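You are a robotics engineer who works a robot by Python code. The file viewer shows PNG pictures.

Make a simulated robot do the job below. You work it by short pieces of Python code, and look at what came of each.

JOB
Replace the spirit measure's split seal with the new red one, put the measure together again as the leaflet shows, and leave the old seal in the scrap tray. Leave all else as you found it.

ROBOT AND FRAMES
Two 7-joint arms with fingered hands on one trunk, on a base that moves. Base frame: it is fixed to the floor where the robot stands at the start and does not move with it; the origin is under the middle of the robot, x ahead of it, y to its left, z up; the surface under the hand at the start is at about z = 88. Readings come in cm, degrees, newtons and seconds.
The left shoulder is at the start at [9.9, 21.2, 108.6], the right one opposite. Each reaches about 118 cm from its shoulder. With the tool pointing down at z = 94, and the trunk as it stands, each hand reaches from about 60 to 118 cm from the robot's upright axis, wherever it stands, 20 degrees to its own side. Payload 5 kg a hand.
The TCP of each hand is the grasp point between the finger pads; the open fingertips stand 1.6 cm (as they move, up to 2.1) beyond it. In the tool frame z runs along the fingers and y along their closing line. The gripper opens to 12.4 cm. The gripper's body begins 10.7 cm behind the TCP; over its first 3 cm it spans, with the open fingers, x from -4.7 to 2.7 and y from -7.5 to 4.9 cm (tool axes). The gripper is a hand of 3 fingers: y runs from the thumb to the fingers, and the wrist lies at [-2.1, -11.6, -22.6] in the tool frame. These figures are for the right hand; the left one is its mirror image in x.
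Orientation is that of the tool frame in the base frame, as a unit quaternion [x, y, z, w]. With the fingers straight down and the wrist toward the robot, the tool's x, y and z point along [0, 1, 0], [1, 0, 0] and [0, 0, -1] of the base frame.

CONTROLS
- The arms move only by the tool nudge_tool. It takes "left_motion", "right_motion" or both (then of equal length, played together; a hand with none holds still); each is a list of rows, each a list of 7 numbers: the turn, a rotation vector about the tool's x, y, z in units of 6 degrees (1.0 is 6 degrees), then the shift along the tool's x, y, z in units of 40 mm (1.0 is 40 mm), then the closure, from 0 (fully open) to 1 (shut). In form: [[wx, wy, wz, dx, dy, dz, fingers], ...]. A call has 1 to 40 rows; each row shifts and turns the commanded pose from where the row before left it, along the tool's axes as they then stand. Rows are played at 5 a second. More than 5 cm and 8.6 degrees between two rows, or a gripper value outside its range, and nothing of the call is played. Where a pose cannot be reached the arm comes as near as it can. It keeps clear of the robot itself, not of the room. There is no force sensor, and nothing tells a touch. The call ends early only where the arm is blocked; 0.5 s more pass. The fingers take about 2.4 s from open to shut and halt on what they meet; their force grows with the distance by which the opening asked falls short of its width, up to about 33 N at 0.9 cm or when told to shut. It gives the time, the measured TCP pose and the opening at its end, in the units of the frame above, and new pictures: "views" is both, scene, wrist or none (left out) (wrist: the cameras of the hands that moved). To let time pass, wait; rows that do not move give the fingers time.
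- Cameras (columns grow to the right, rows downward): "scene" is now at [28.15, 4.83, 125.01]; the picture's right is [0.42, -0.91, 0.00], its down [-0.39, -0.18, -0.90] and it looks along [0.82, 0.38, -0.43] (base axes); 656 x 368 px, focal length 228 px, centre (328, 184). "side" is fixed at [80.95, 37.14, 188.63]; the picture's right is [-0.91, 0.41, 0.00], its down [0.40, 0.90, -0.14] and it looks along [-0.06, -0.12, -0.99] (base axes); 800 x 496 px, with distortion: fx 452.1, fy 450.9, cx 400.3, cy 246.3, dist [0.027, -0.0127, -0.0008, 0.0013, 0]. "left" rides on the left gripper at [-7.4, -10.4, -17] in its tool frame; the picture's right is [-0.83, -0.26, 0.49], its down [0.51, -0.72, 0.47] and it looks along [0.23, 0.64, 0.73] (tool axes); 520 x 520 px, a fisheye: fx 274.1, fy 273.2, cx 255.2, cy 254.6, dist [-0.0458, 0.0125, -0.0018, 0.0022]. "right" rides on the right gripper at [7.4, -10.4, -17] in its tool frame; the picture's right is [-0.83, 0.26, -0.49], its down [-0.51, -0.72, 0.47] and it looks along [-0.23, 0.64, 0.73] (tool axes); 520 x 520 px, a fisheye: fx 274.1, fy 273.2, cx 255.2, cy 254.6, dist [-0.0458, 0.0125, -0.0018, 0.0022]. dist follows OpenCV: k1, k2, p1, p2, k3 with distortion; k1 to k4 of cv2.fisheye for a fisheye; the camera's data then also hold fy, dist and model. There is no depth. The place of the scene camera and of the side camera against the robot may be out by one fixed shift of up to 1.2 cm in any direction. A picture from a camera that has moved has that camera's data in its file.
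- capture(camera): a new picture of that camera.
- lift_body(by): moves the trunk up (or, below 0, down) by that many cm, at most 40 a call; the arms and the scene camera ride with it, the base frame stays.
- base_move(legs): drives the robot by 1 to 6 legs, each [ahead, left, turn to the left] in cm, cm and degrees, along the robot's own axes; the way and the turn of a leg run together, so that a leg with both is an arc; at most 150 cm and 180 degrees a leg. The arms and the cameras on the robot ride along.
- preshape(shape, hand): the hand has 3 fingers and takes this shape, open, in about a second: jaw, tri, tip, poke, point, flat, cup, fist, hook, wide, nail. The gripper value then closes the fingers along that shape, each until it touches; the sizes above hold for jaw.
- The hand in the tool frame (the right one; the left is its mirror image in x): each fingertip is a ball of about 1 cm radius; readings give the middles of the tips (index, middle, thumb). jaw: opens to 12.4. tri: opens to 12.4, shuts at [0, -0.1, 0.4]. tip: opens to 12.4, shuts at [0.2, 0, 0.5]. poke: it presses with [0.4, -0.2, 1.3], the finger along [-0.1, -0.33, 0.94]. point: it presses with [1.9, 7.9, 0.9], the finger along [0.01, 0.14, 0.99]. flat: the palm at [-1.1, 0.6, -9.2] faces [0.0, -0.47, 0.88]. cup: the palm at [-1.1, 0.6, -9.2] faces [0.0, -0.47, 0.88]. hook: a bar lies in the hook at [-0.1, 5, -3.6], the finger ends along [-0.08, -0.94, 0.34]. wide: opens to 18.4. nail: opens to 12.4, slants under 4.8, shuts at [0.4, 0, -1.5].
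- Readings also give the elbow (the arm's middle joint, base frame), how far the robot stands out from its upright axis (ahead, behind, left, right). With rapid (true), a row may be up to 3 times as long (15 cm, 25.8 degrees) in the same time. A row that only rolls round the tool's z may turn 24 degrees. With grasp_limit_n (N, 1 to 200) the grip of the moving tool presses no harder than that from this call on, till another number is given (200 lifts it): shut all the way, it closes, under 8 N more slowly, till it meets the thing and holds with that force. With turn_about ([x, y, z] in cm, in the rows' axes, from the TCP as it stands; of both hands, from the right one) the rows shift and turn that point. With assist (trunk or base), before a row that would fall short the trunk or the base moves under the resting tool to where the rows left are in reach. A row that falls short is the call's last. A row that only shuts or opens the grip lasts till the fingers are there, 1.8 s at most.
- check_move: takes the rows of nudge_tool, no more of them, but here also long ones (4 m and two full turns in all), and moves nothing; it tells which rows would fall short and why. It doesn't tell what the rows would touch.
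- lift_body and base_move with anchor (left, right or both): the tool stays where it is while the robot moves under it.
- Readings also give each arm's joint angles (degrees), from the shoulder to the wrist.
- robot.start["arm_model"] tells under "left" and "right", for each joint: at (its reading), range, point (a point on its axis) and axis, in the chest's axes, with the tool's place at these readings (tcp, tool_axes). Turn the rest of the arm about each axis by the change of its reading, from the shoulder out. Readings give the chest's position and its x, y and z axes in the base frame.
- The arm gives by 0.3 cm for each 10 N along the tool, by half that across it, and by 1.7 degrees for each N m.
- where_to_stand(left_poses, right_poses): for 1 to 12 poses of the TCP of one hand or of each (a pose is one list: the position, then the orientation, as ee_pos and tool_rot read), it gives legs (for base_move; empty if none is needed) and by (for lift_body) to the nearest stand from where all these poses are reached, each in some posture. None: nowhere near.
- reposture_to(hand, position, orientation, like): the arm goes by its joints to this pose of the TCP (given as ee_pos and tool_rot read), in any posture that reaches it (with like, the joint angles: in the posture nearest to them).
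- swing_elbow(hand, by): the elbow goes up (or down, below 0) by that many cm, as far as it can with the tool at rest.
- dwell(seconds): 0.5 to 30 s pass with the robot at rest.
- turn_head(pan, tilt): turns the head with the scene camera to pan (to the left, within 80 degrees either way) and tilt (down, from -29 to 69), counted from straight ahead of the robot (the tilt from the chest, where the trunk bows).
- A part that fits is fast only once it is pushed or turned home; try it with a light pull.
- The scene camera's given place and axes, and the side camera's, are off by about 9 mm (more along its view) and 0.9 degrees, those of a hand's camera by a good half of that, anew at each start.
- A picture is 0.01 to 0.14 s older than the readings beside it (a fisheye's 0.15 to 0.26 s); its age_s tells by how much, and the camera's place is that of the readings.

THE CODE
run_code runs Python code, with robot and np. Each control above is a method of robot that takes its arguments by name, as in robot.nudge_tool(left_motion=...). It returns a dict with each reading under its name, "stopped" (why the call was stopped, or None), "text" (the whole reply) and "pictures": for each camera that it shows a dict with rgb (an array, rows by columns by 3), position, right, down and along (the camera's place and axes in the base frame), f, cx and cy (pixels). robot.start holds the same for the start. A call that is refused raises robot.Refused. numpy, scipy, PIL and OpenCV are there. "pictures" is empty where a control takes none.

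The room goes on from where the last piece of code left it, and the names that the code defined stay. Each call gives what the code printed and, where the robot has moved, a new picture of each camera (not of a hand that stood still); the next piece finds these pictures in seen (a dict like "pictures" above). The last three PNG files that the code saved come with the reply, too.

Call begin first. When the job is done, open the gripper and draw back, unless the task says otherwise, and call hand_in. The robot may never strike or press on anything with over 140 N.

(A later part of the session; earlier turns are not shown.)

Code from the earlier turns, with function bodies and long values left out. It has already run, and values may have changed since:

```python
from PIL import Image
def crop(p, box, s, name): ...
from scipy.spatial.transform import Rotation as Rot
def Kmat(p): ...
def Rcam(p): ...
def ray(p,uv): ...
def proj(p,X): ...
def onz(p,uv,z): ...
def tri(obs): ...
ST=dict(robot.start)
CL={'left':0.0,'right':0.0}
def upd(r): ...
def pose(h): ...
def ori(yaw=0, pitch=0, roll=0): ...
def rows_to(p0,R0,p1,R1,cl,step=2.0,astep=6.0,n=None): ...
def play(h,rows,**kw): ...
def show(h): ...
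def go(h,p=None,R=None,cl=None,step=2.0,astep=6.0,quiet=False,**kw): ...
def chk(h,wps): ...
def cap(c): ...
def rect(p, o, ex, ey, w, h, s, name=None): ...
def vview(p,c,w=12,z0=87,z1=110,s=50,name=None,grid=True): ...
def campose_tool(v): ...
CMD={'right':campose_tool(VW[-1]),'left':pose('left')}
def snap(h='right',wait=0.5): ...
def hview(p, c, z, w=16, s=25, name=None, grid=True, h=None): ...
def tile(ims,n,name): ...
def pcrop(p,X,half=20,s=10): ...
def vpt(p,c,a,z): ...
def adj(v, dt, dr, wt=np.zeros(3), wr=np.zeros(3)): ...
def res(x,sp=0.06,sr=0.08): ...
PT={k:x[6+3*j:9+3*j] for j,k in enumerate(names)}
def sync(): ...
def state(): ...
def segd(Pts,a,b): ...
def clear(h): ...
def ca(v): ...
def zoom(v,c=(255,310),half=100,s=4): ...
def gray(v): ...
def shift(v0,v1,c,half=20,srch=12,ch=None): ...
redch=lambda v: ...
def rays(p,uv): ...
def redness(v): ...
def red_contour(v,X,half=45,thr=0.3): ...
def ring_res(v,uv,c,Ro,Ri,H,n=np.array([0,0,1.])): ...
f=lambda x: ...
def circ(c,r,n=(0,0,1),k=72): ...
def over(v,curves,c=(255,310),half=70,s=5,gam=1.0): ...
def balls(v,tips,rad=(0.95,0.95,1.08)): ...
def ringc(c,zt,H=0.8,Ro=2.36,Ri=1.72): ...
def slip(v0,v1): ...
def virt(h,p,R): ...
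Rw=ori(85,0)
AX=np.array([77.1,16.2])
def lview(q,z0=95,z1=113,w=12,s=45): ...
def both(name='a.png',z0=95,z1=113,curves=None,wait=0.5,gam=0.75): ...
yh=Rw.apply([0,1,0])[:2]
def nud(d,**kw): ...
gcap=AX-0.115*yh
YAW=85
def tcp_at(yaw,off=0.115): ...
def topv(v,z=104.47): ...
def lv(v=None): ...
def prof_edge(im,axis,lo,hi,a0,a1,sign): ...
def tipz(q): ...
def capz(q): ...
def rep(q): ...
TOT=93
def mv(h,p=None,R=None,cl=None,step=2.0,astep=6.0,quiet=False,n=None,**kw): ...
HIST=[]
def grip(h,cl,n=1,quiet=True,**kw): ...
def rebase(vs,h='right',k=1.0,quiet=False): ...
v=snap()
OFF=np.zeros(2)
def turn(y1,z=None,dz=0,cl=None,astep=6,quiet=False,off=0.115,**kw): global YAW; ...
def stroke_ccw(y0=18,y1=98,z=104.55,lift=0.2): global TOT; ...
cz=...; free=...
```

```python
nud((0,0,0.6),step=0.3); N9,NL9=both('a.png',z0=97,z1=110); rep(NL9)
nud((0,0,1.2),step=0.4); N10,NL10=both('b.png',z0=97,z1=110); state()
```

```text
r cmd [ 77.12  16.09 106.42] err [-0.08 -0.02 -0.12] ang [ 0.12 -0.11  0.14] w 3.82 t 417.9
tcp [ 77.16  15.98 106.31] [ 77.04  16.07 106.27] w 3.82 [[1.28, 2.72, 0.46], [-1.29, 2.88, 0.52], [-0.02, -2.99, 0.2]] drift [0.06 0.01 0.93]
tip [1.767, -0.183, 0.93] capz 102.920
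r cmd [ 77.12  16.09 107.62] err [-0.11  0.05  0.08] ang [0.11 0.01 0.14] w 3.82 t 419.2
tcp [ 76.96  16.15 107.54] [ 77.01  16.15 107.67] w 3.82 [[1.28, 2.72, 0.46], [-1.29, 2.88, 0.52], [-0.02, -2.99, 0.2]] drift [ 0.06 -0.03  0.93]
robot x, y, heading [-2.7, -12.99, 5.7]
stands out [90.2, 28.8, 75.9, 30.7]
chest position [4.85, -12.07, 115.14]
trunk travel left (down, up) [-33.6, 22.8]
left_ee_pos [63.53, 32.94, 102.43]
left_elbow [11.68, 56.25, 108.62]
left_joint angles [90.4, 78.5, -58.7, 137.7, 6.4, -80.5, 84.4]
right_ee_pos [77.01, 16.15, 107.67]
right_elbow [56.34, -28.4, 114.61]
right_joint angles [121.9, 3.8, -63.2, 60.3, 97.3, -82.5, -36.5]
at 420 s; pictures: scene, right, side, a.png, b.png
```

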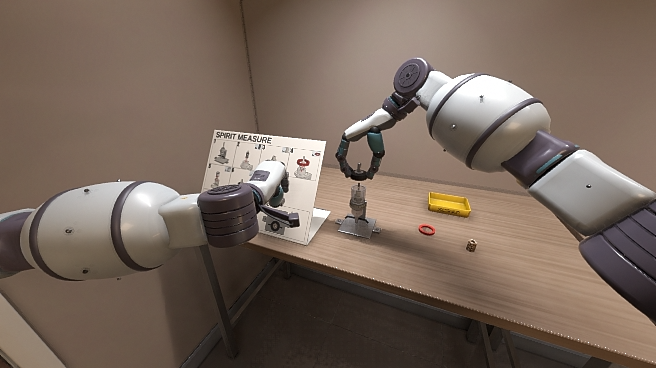

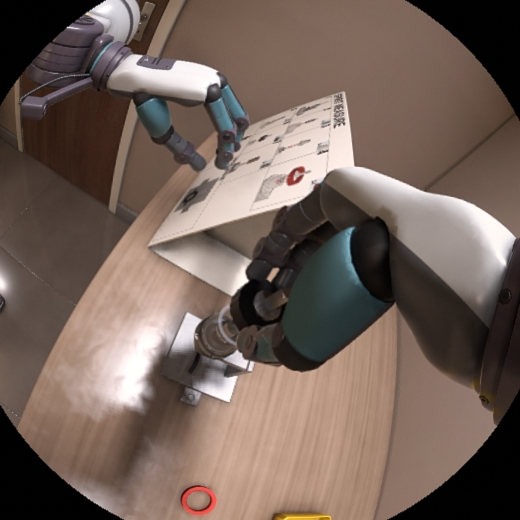

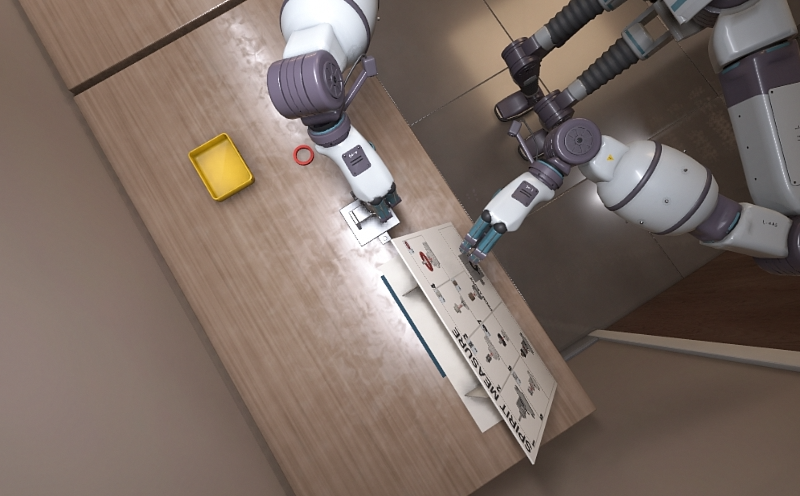

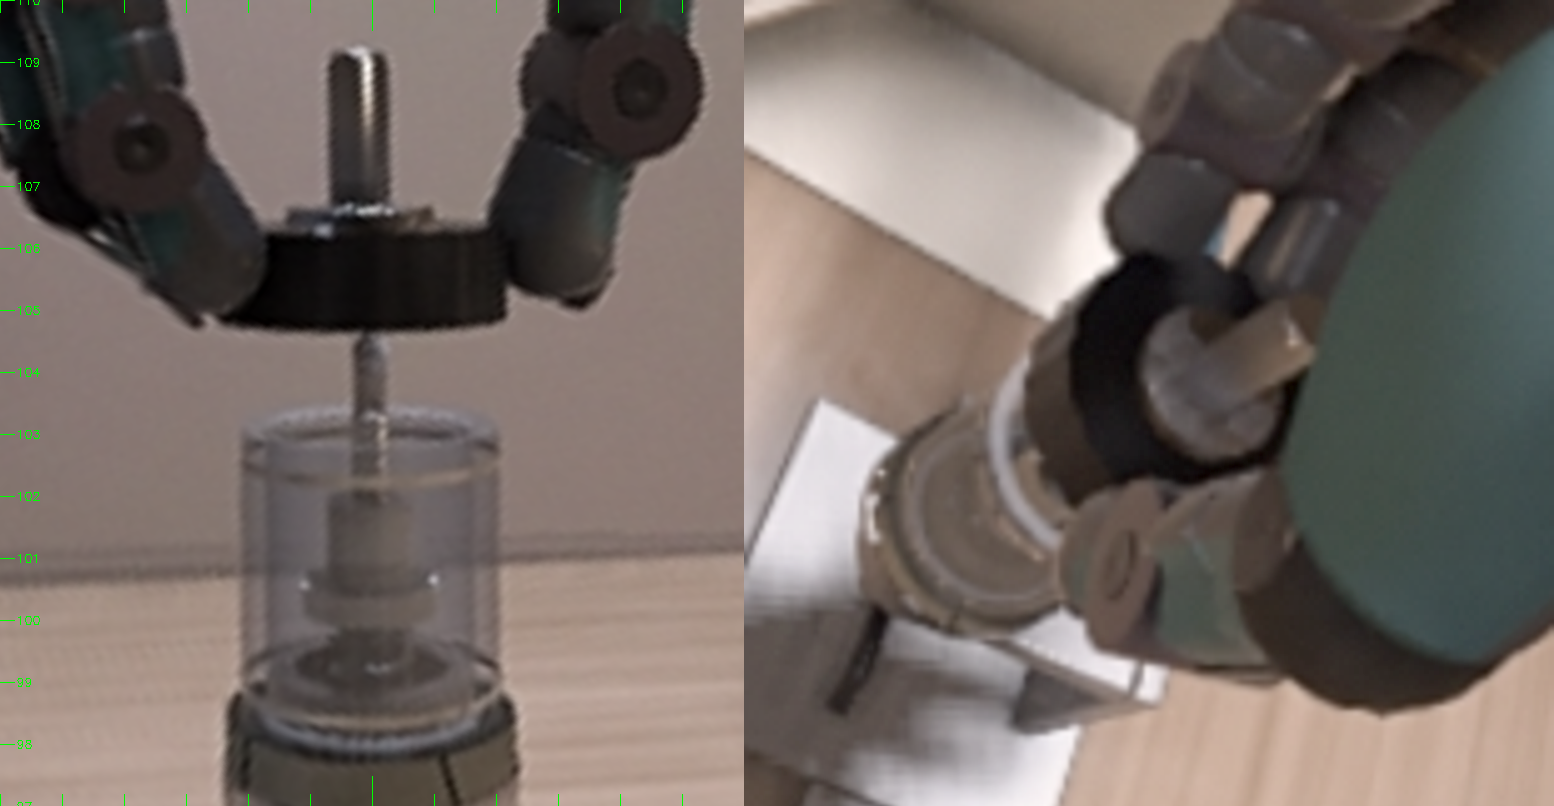

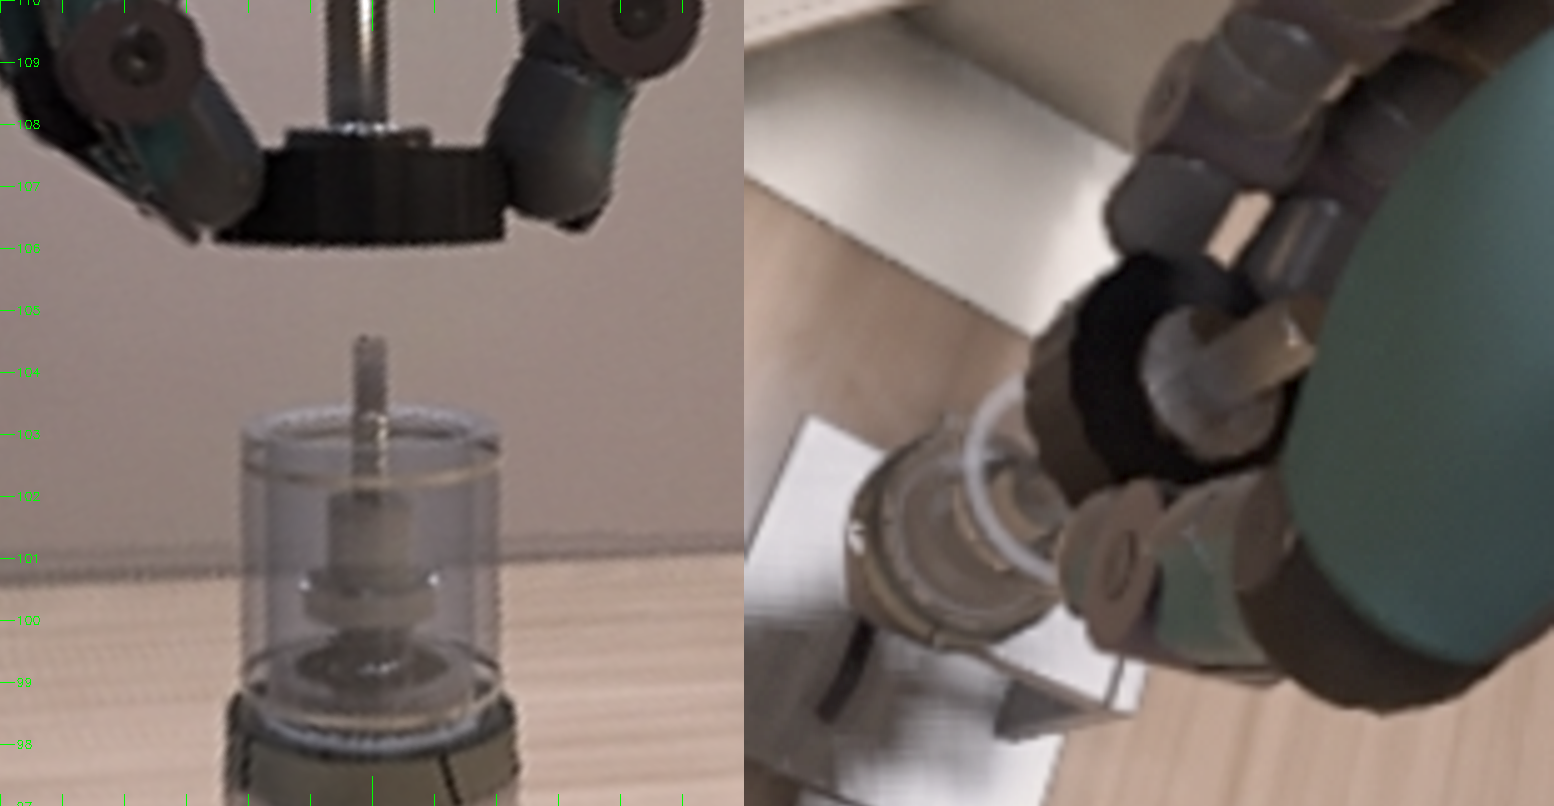

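```python
nud((0,0,1.0),quiet=True)
mv('right',(77,0,108.5),Rw); mv('right',(77,-15,95),Rw); clear('right')
mv('right',(77,-15,90.4),Rw,step=1); v0=snap(); rebase([v0])
for z in (89.95,89.75,89.55):
    mv('right',(77,-15,z),Rw,quiet=True); v=snap(); print(z,campose_tool(v)[0],v['tp'],shift(v0,v,(262,300),14,5))
Image.fromarray(zoom(v,half=81,s=5)).save('a.png')
```

```text
r cmd [ 77.    0.  108.5] err [-0.06  0.01 -0.02] ang [0.   0.11 0.41] w 3.82 t 423.3
r cmd [ 77. -15.  95.] err [ 0.04 -0.24 -0.11] ang [0.   0.11 0.07] w 3.73 t 425.9
{'leaf': {'fore': 48.3, 'hand': 37.1, 'cam': 49.1}, 'meas': {'fore': 36.5, 'hand': 24.5, 'cam': 37.4}} elbow [ 48.69 -57.41 104.86]
r cmd [ 77.  -15.   90.4] err [ 0.07 -0.2  -0.04] ang [-0.22  0.12  0.19] w 3.73 t 427.2
rebase [ 0.01 -0.21 -0.01] [-0.19  0.07  0.14]
89.95 [ 77.05 -14.89  89.97] [ 77.06 -14.9   89.87] [-0.05  0.02  1.  ]
89.75 [ 77.08 -14.95  89.92] [ 76.97 -14.78  89.75] [0.25 0.18 0.99]
89.55 [ 76.97 -14.84  89.76] [ 76.88 -14.83  89.69] [1.02 0.21 0.99]
at 431 s; pictures: scene, right, side, a.png
```

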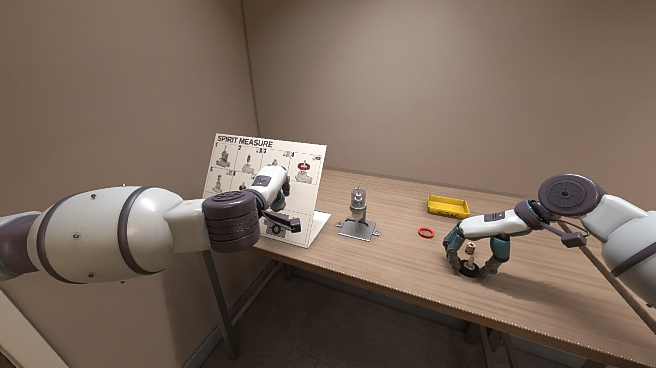

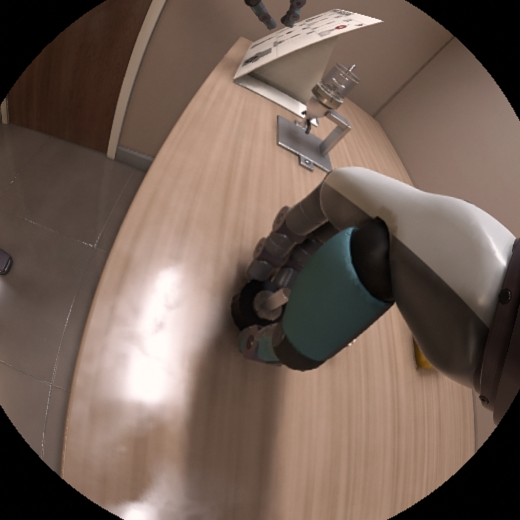

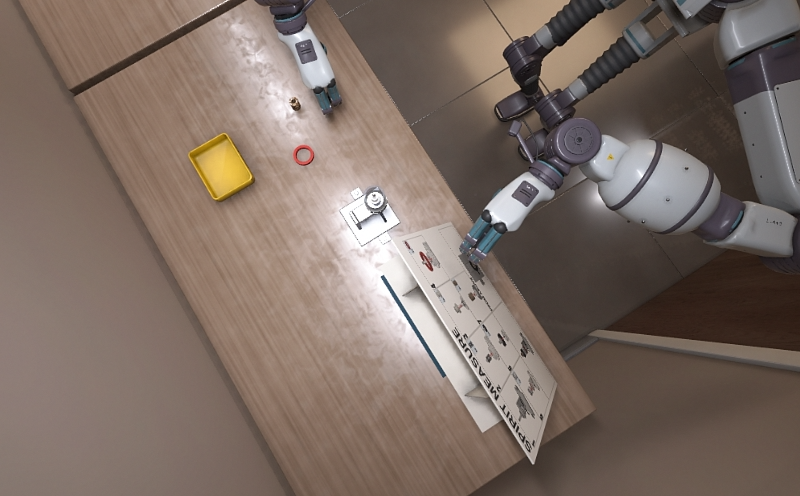

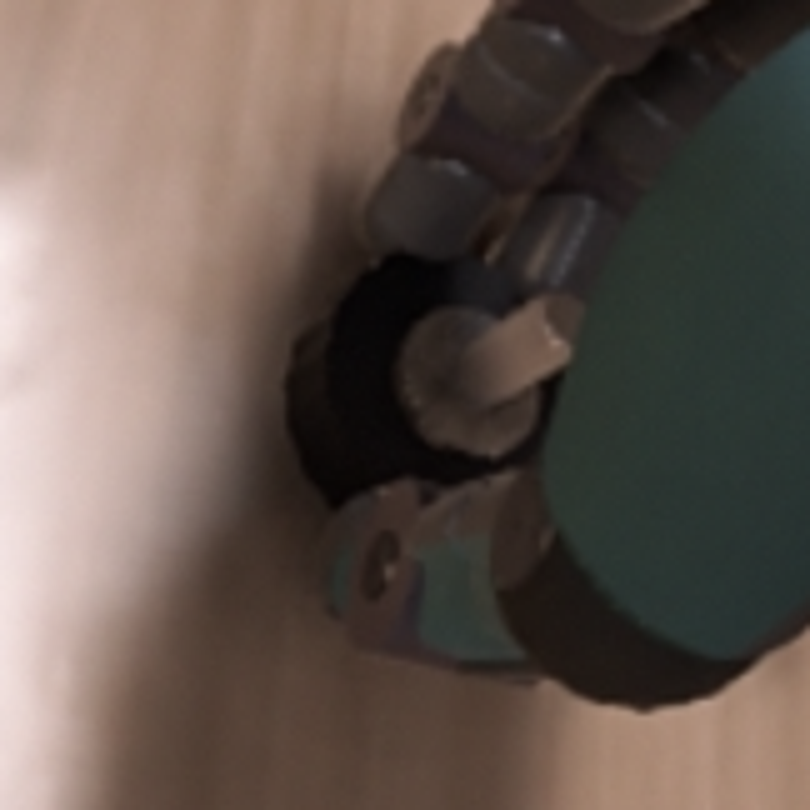

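```python
nud((0,0,0.2),quiet=True); grip('right',0.62,2); grip('right',0.48,1)
CP=snap(); CAP_PUT=campose_tool(CP)[0]; print(CAP_PUT)
nud((0,0,7.5),step=1.5,quiet=True); CP2=snap()
gg=AX-0.13*yh
mv('right',(77,0,109),Rw); mv('right',(*gg,109),Rw); v=snap(); rebase([v],k=0.7)
mv('right',(*gg,101.7),Rw,step=1); clear('right')
S0,SL0=both('a.png',z0=95,z1=108,curves=[(circ([*AX,102.97],2.1),(0,255,0))])
```

```text
[ 76.88 -14.74  89.68]
r cmd [ 77.   0. 109.] err [-0.05 -0.17  0.12] ang [-0.01 -0.23 -0.04] w 6.25 t 438.5
r cmd [ 77.09  16.07 109.  ] err [-0.24 -0.07  0.23] ang [-0.01 -0.23  0.07] w 6.25 t 440.7
rebase [-0.16 -0.03  0.15] [ 0.08 -0.19  0.08]
r cmd [ 77.09  16.07 101.7 ] err [ 0.27 -0.08 -0.12] ang [ 0.1  -0.23  0.07] w 6.25 t 443.2
{'leaf': {'fore': 18.9, 'hand': 6.3, 'cam': 20.1}, 'meas': {'fore': 13.1, 'hand': -6.2, 'cam': 12.3}} elbow [ 55.94 -31.89 111.05]
tcp [ 77.35  16.16 101.73] [ 77.34  15.97 101.57] w 6.25 [[1.21, 4.19, 0.55], [-1.19, 4.22, 0.56], [0.02, -4.27, 0.32]] drift [0.06 0.03 0.94]
at 444 s; pictures: scene, right, side, a.png
```

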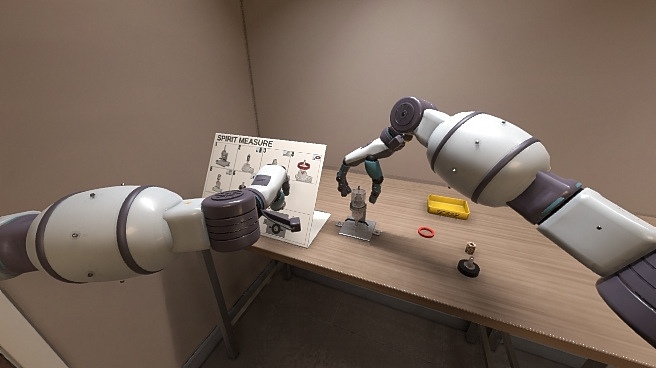

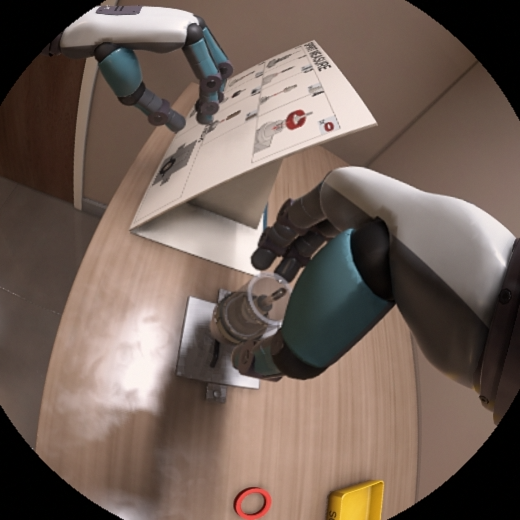

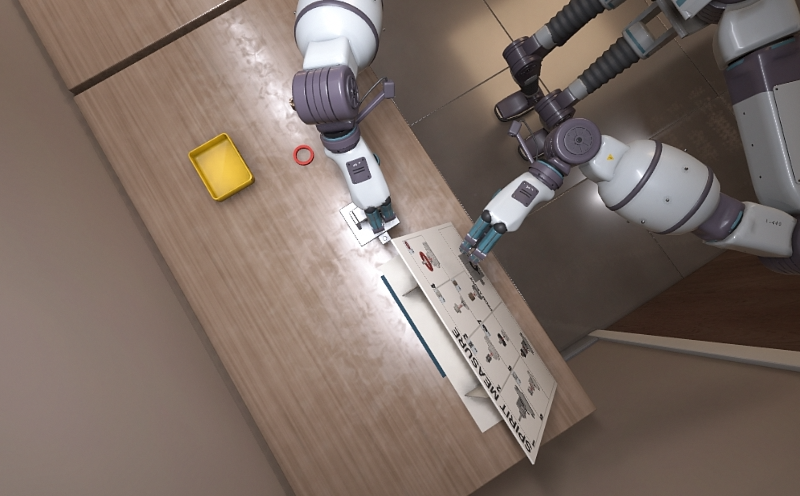

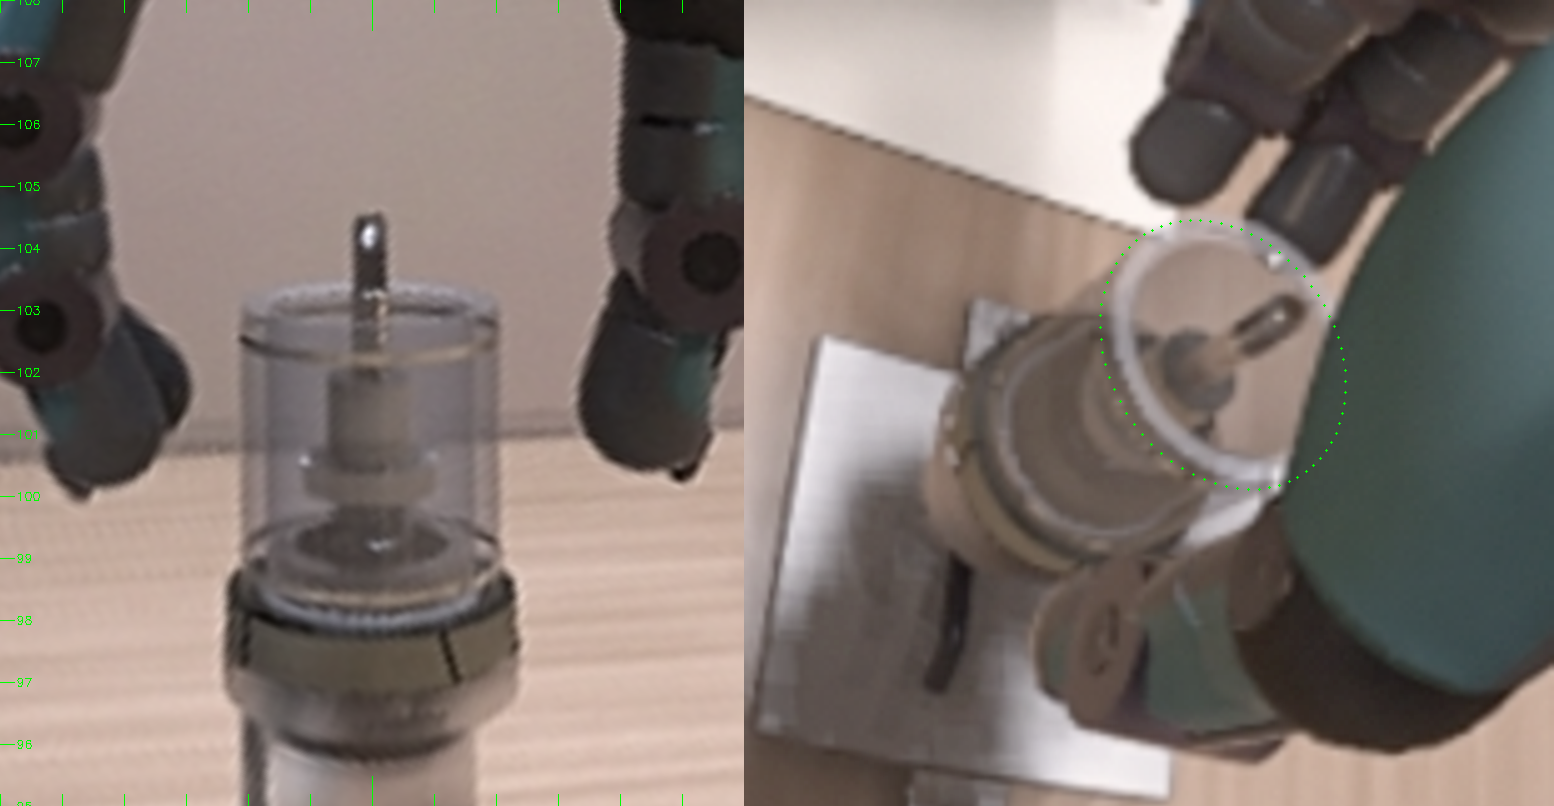

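```python
nud((-0.1,0,0),quiet=True)
grip('right',1.0,1,grasp_limit_n=8); grip('right',1.0,2,quiet=False)
S1,SL1=both('a.png',z0=95,z1=108)
nud((0,0,0.5),step=0.15)
S2,SL2=both('b.png',z0=95,z1=108)
```

```text
cl 1.0 w 3.26 [[1.25, 2.39, 0.53], [-1.32, 2.46, 0.49], [-0.03, -2.93, 0.36]]
tcp [ 77.22  16.08 101.67] [ 77.17  16.07 101.54] w 3.28 [[1.25, 2.39, 0.53], [-1.32, 2.46, 0.49], [-0.03, -2.93, 0.36]] drift [0.05 0.03 0.94]
r cmd [ 76.99  16.07 102.2 ] err [ 0.19 -0.    0.08] ang [0.   0.11 0.07] w 3.21 t 448.3
tcp [ 77.21  16.12 102.36] [ 77.19  16.05 102.29] w 3.14 [[1.25, 2.39, 0.53], [-1.32, 2.46, 0.49], [0.02, -3.01, 0.38]] drift [0.07 0.04 0.95]
at 449 s; pictures: scene, right, side, a.png, b.png
```

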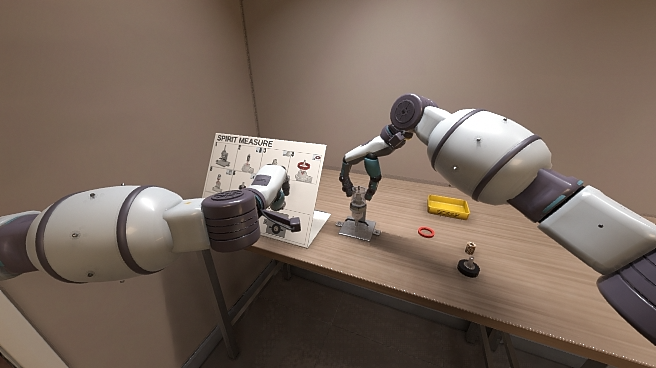

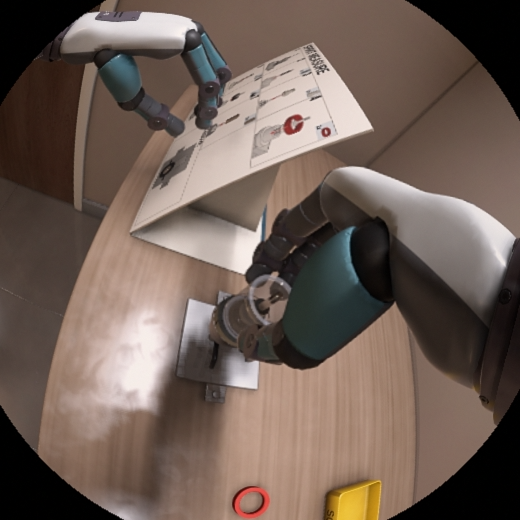

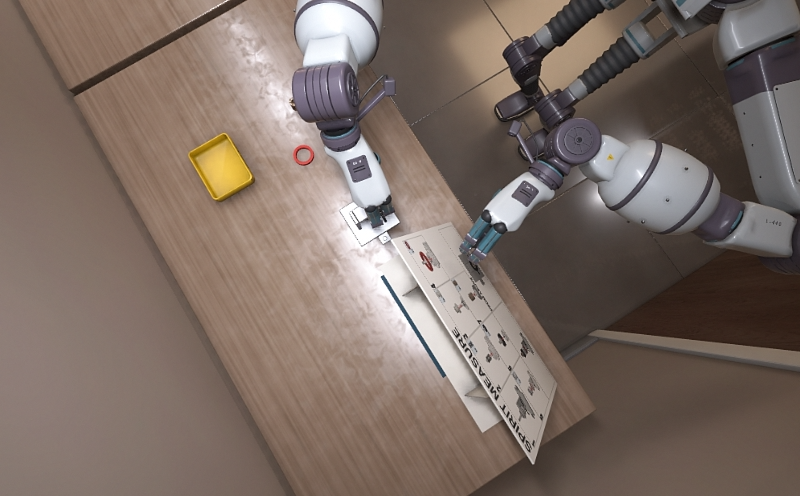

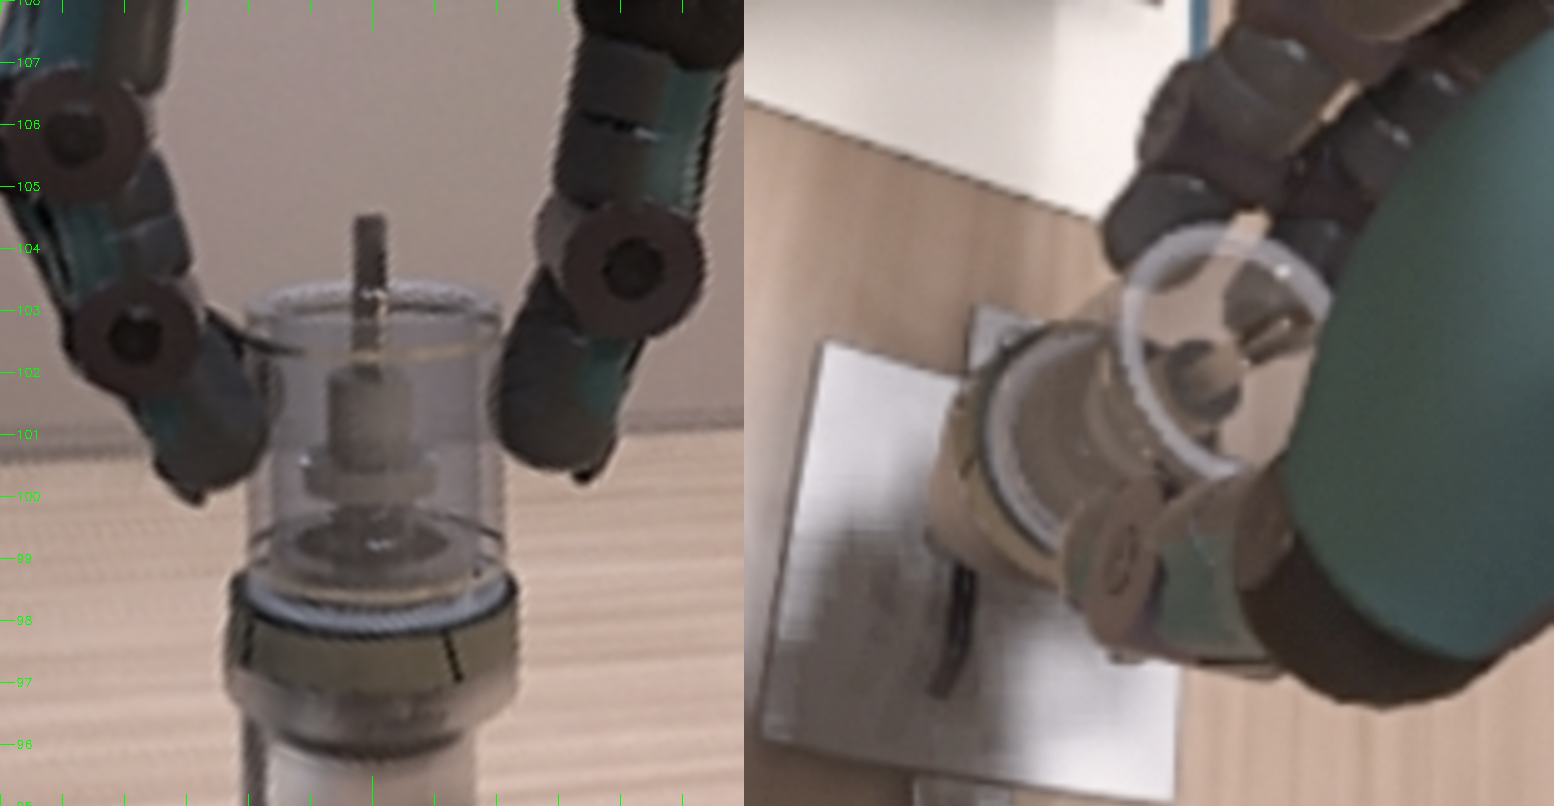

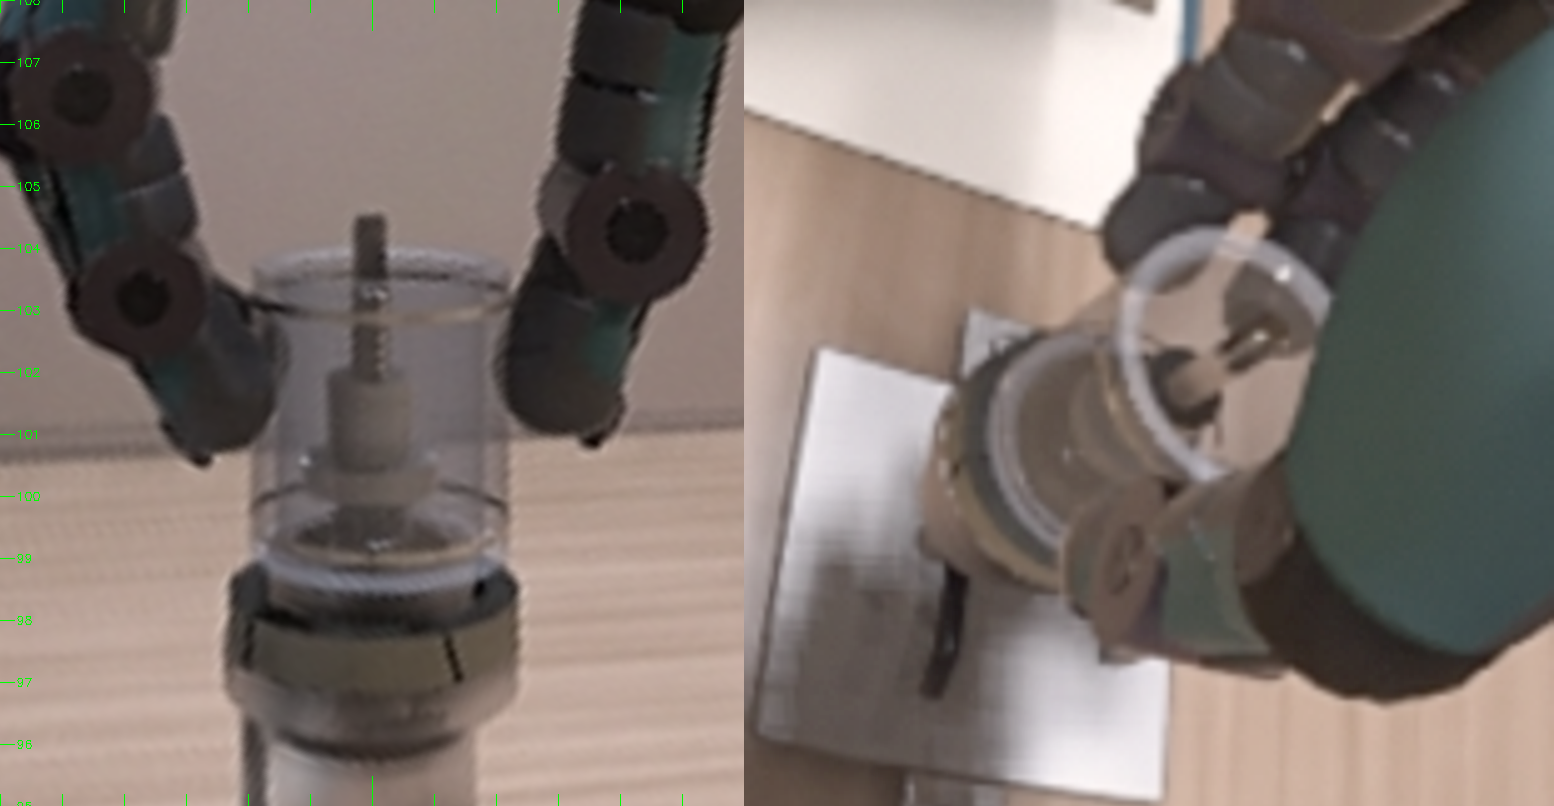

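```python
nud((0,0.15,0.6),step=0.3); S3,SL3=both('a.png',z0=95,z1=108)
nud((0,0,6.8),step=0.8); S4,SL4=both('b.png',z0=95,z1=112)
```

```text
r cmd [ 76.99  16.22 102.8 ] err [ 0.1   0.06 -0.03] ang [-0.11  0.12  0.07] w 3.14 t 449.6
tcp [ 77.09  16.16 103.01] [ 77.07  16.23 102.87] w 3.14 [[1.25, 2.39, 0.53], [-1.32, 2.46, 0.49], [0.02, -3.01, 0.38]] drift [0.03 0.03 0.95]
r cmd [ 76.99  16.22 109.6 ] err [0.28 0.13 0.19] ang [-0.11  0.12  0.07] w 3.14 t 452.3
tcp [ 77.17  16.27 109.7 ] [ 77.26  16.37 109.77] w 3.14 [[1.25, 2.39, 0.53], [-1.32, 2.46, 0.49], [0.02, -3.01, 0.38]] drift [0.04 0.04 0.95]
at 453 s; pictures: scene, right, side, a.png, b.png
```

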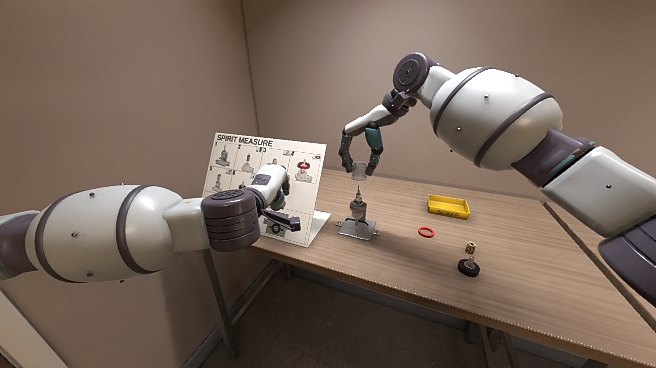

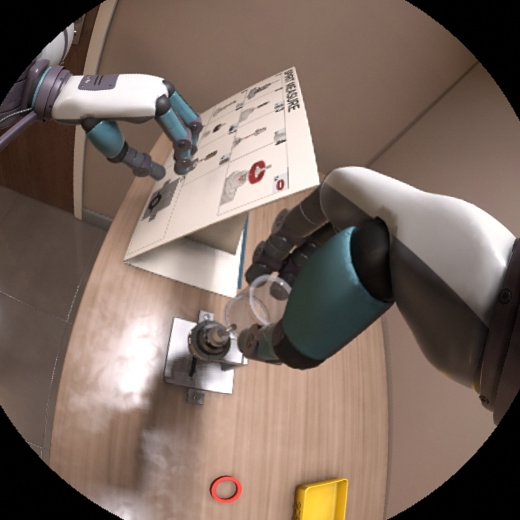

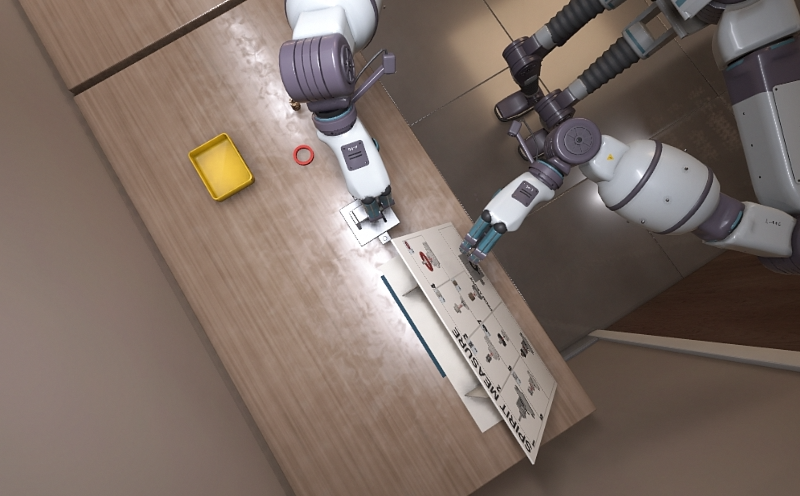

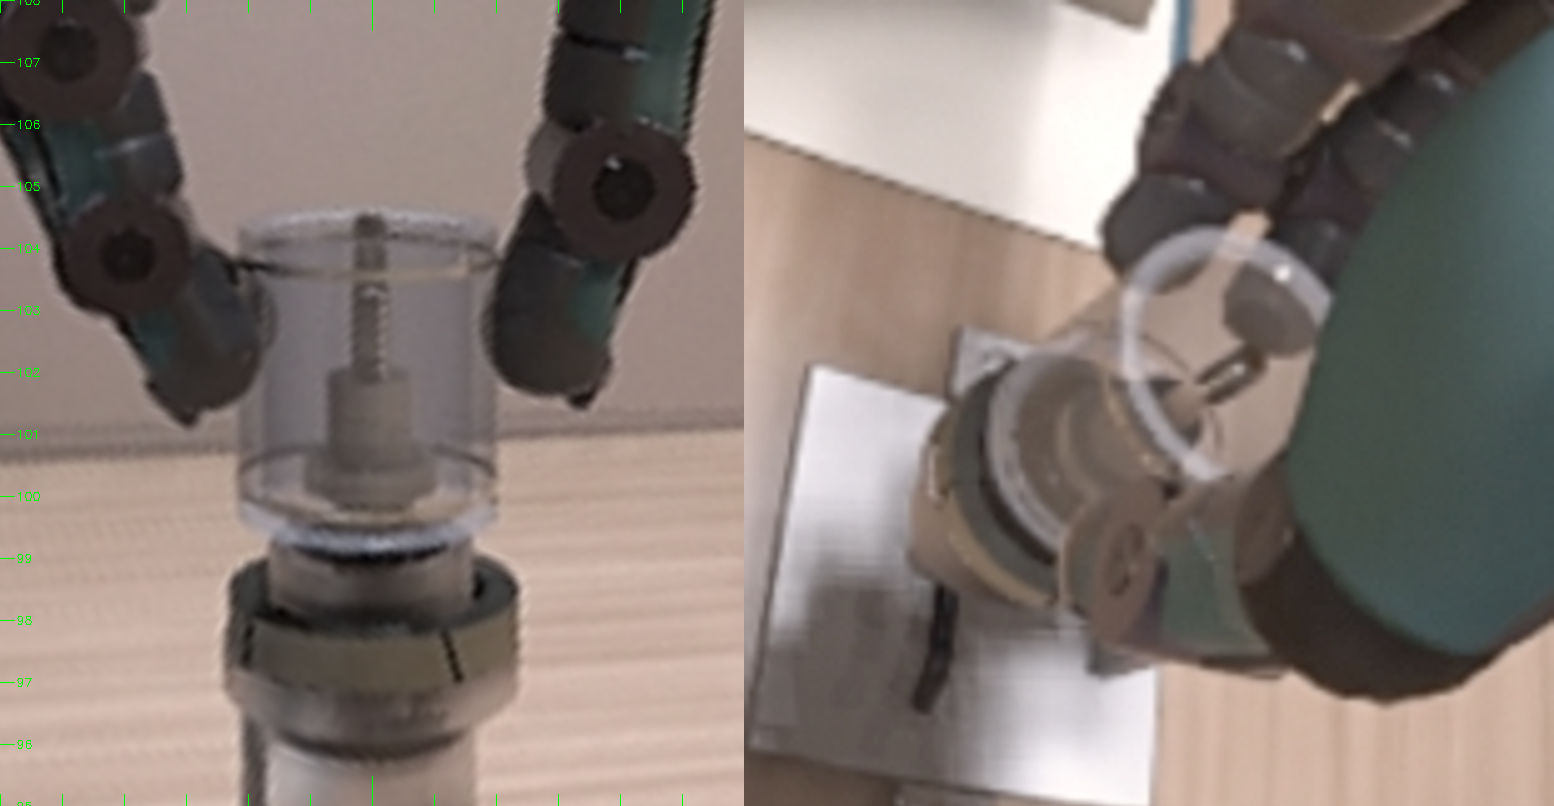

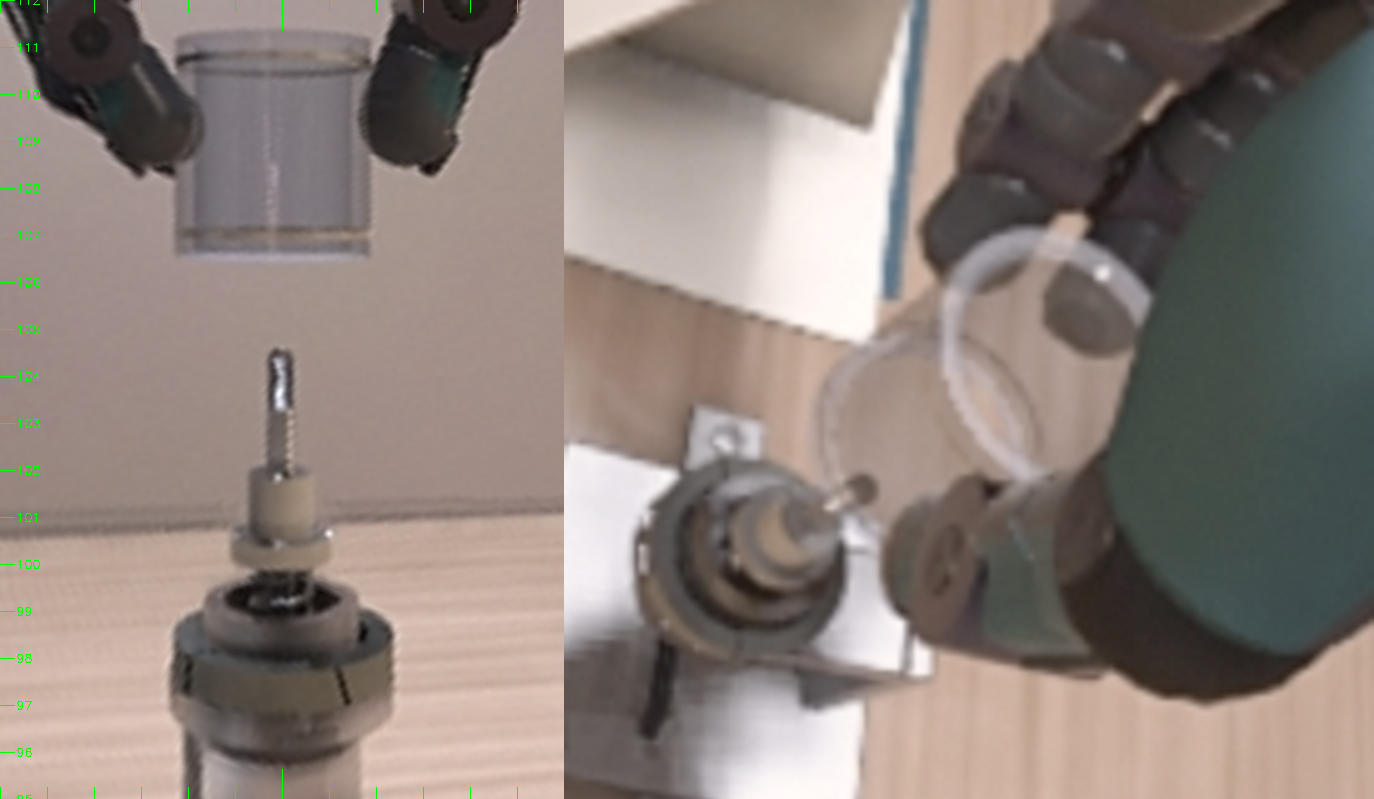

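```python
mv('right',(78,-3,109.5),Rw); mv('right',(78,-3,92.2),Rw,step=1.5); v0=snap(); rebase([v0],k=0.7)
for z in (91.7,91.5,91.3):
    mv('right',(78,-3,z),Rw,quiet=True); v=snap(); print(z,campose_tool(v)[0],v['tp'],shift(v0,v,(256,285),10,5))
Image.fromarray(zoom(v,half=81,s=5)).save('a.png')
```

```text
r cmd [ 78.   -3.  109.5] err [ 0.01 -0.09 -0.06] ang [0.   0.11 0.07] w 3.14 t 455.2
r cmd [78.  -3.  92.2] err [ 0.04 -0.01  0.08] ang [-0.11  0.12  0.07] w 3.14 t 458.1
rebase [0.02 0.   0.1 ] [-0.07  0.09  0.06]
91.7 [78.1  -2.87 91.69] [78.07 -2.98 91.6 ] [0.21 0.08 0.97]
91.5 [78.24 -2.87 91.47] [78.08 -2.98 91.45] [0.23 0.07 0.96]
91.3 [78.11 -2.96 91.37] [77.93 -3.08 91.42] [ 0.14 -0.69  0.96]
at 462 s; pictures: scene, right, side, a.png
```

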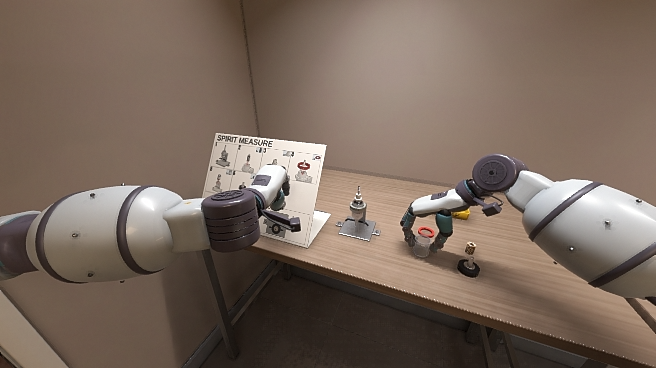

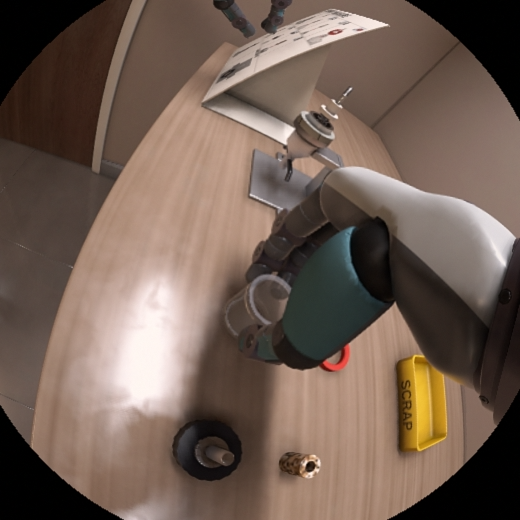

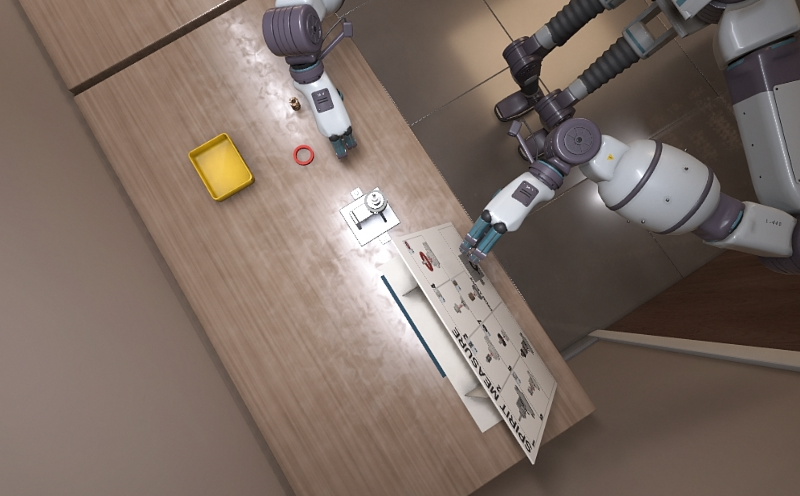

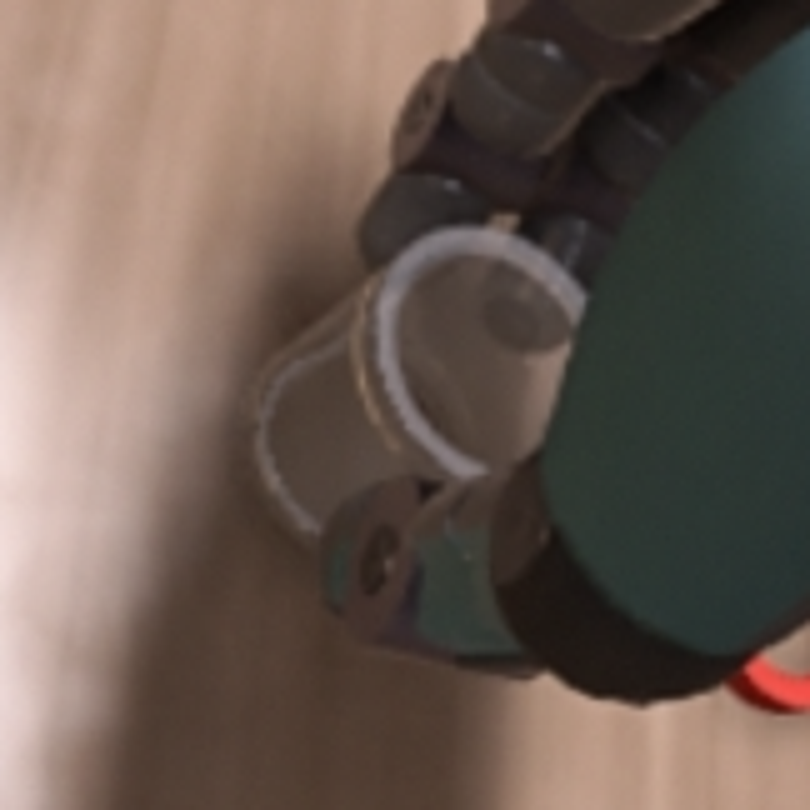

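```python
nud((0,0,0.12),quiet=True); grip('right',0.68,2); grip('right',0.5,1)
GP=snap(); GLASS_PUT=0.5*(campose_tool(GP)[0]+GP['tp']); print(GLASS_PUT)
nud((0,0,6),step=1.5,quiet=True); GP2=snap()
mv('right',(78,0,109),Rw,cl=0.47); mv('right',(*gcap,109),Rw)
mv('right',(*gcap,100.5),Rw,step=1); v=snap(); rebase([v],k=0.7)
mv('right',(*gcap,98.6),Rw,step=0.6); clear('right')
O0,OL0=both('a.png',z0=94,z1=107,curves=[(circ([*AX,98.25],2.37),(0,255,0))])
```

```text
[78.12 -3.07 91.47]
r cmd [ 78.   0. 109.] err [-0.01 -0.07  0.05] ang [ 0.    0.   -0.27] w 6.42 t 469.3
r cmd [ 77.09  16.09 109.  ] err [ 0.11 -0.04  0.07] ang [ 0.    0.   -0.27] w 6.42 t 472.3
r cmd [ 77.09  16.09 100.5 ] err [ 0.37 -0.14 -0.08] ang [-0.   -0.11 -0.27] w 6.42 t 475.2
rebase [ 0.24 -0.1  -0.1 ] [ 0.02 -0.03 -0.17]
r cmd [77.09 16.09 98.6 ] err [ 0.01 -0.15  0.06] ang [ 0.    0.   -0.27] w 6.42 t 476.8
{'leaf': {'fore': 18.0, 'hand': 6.5, 'cam': 19.4}, 'meas': {'fore': 10.8, 'hand': -6.5, 'cam': 10.7}} elbow [ 56.02 -32.   109.8 ]
tcp [77.1  16.   98.76] [77.09 15.95 98.66] w 6.42 [[1.16, 4.19, 0.47], [-1.34, 4.21, 0.43], [0.01, -4.31, 0.42]] drift [0.08 0.03 0.94]
at 477 s; pictures: scene, right, side, a.png
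```

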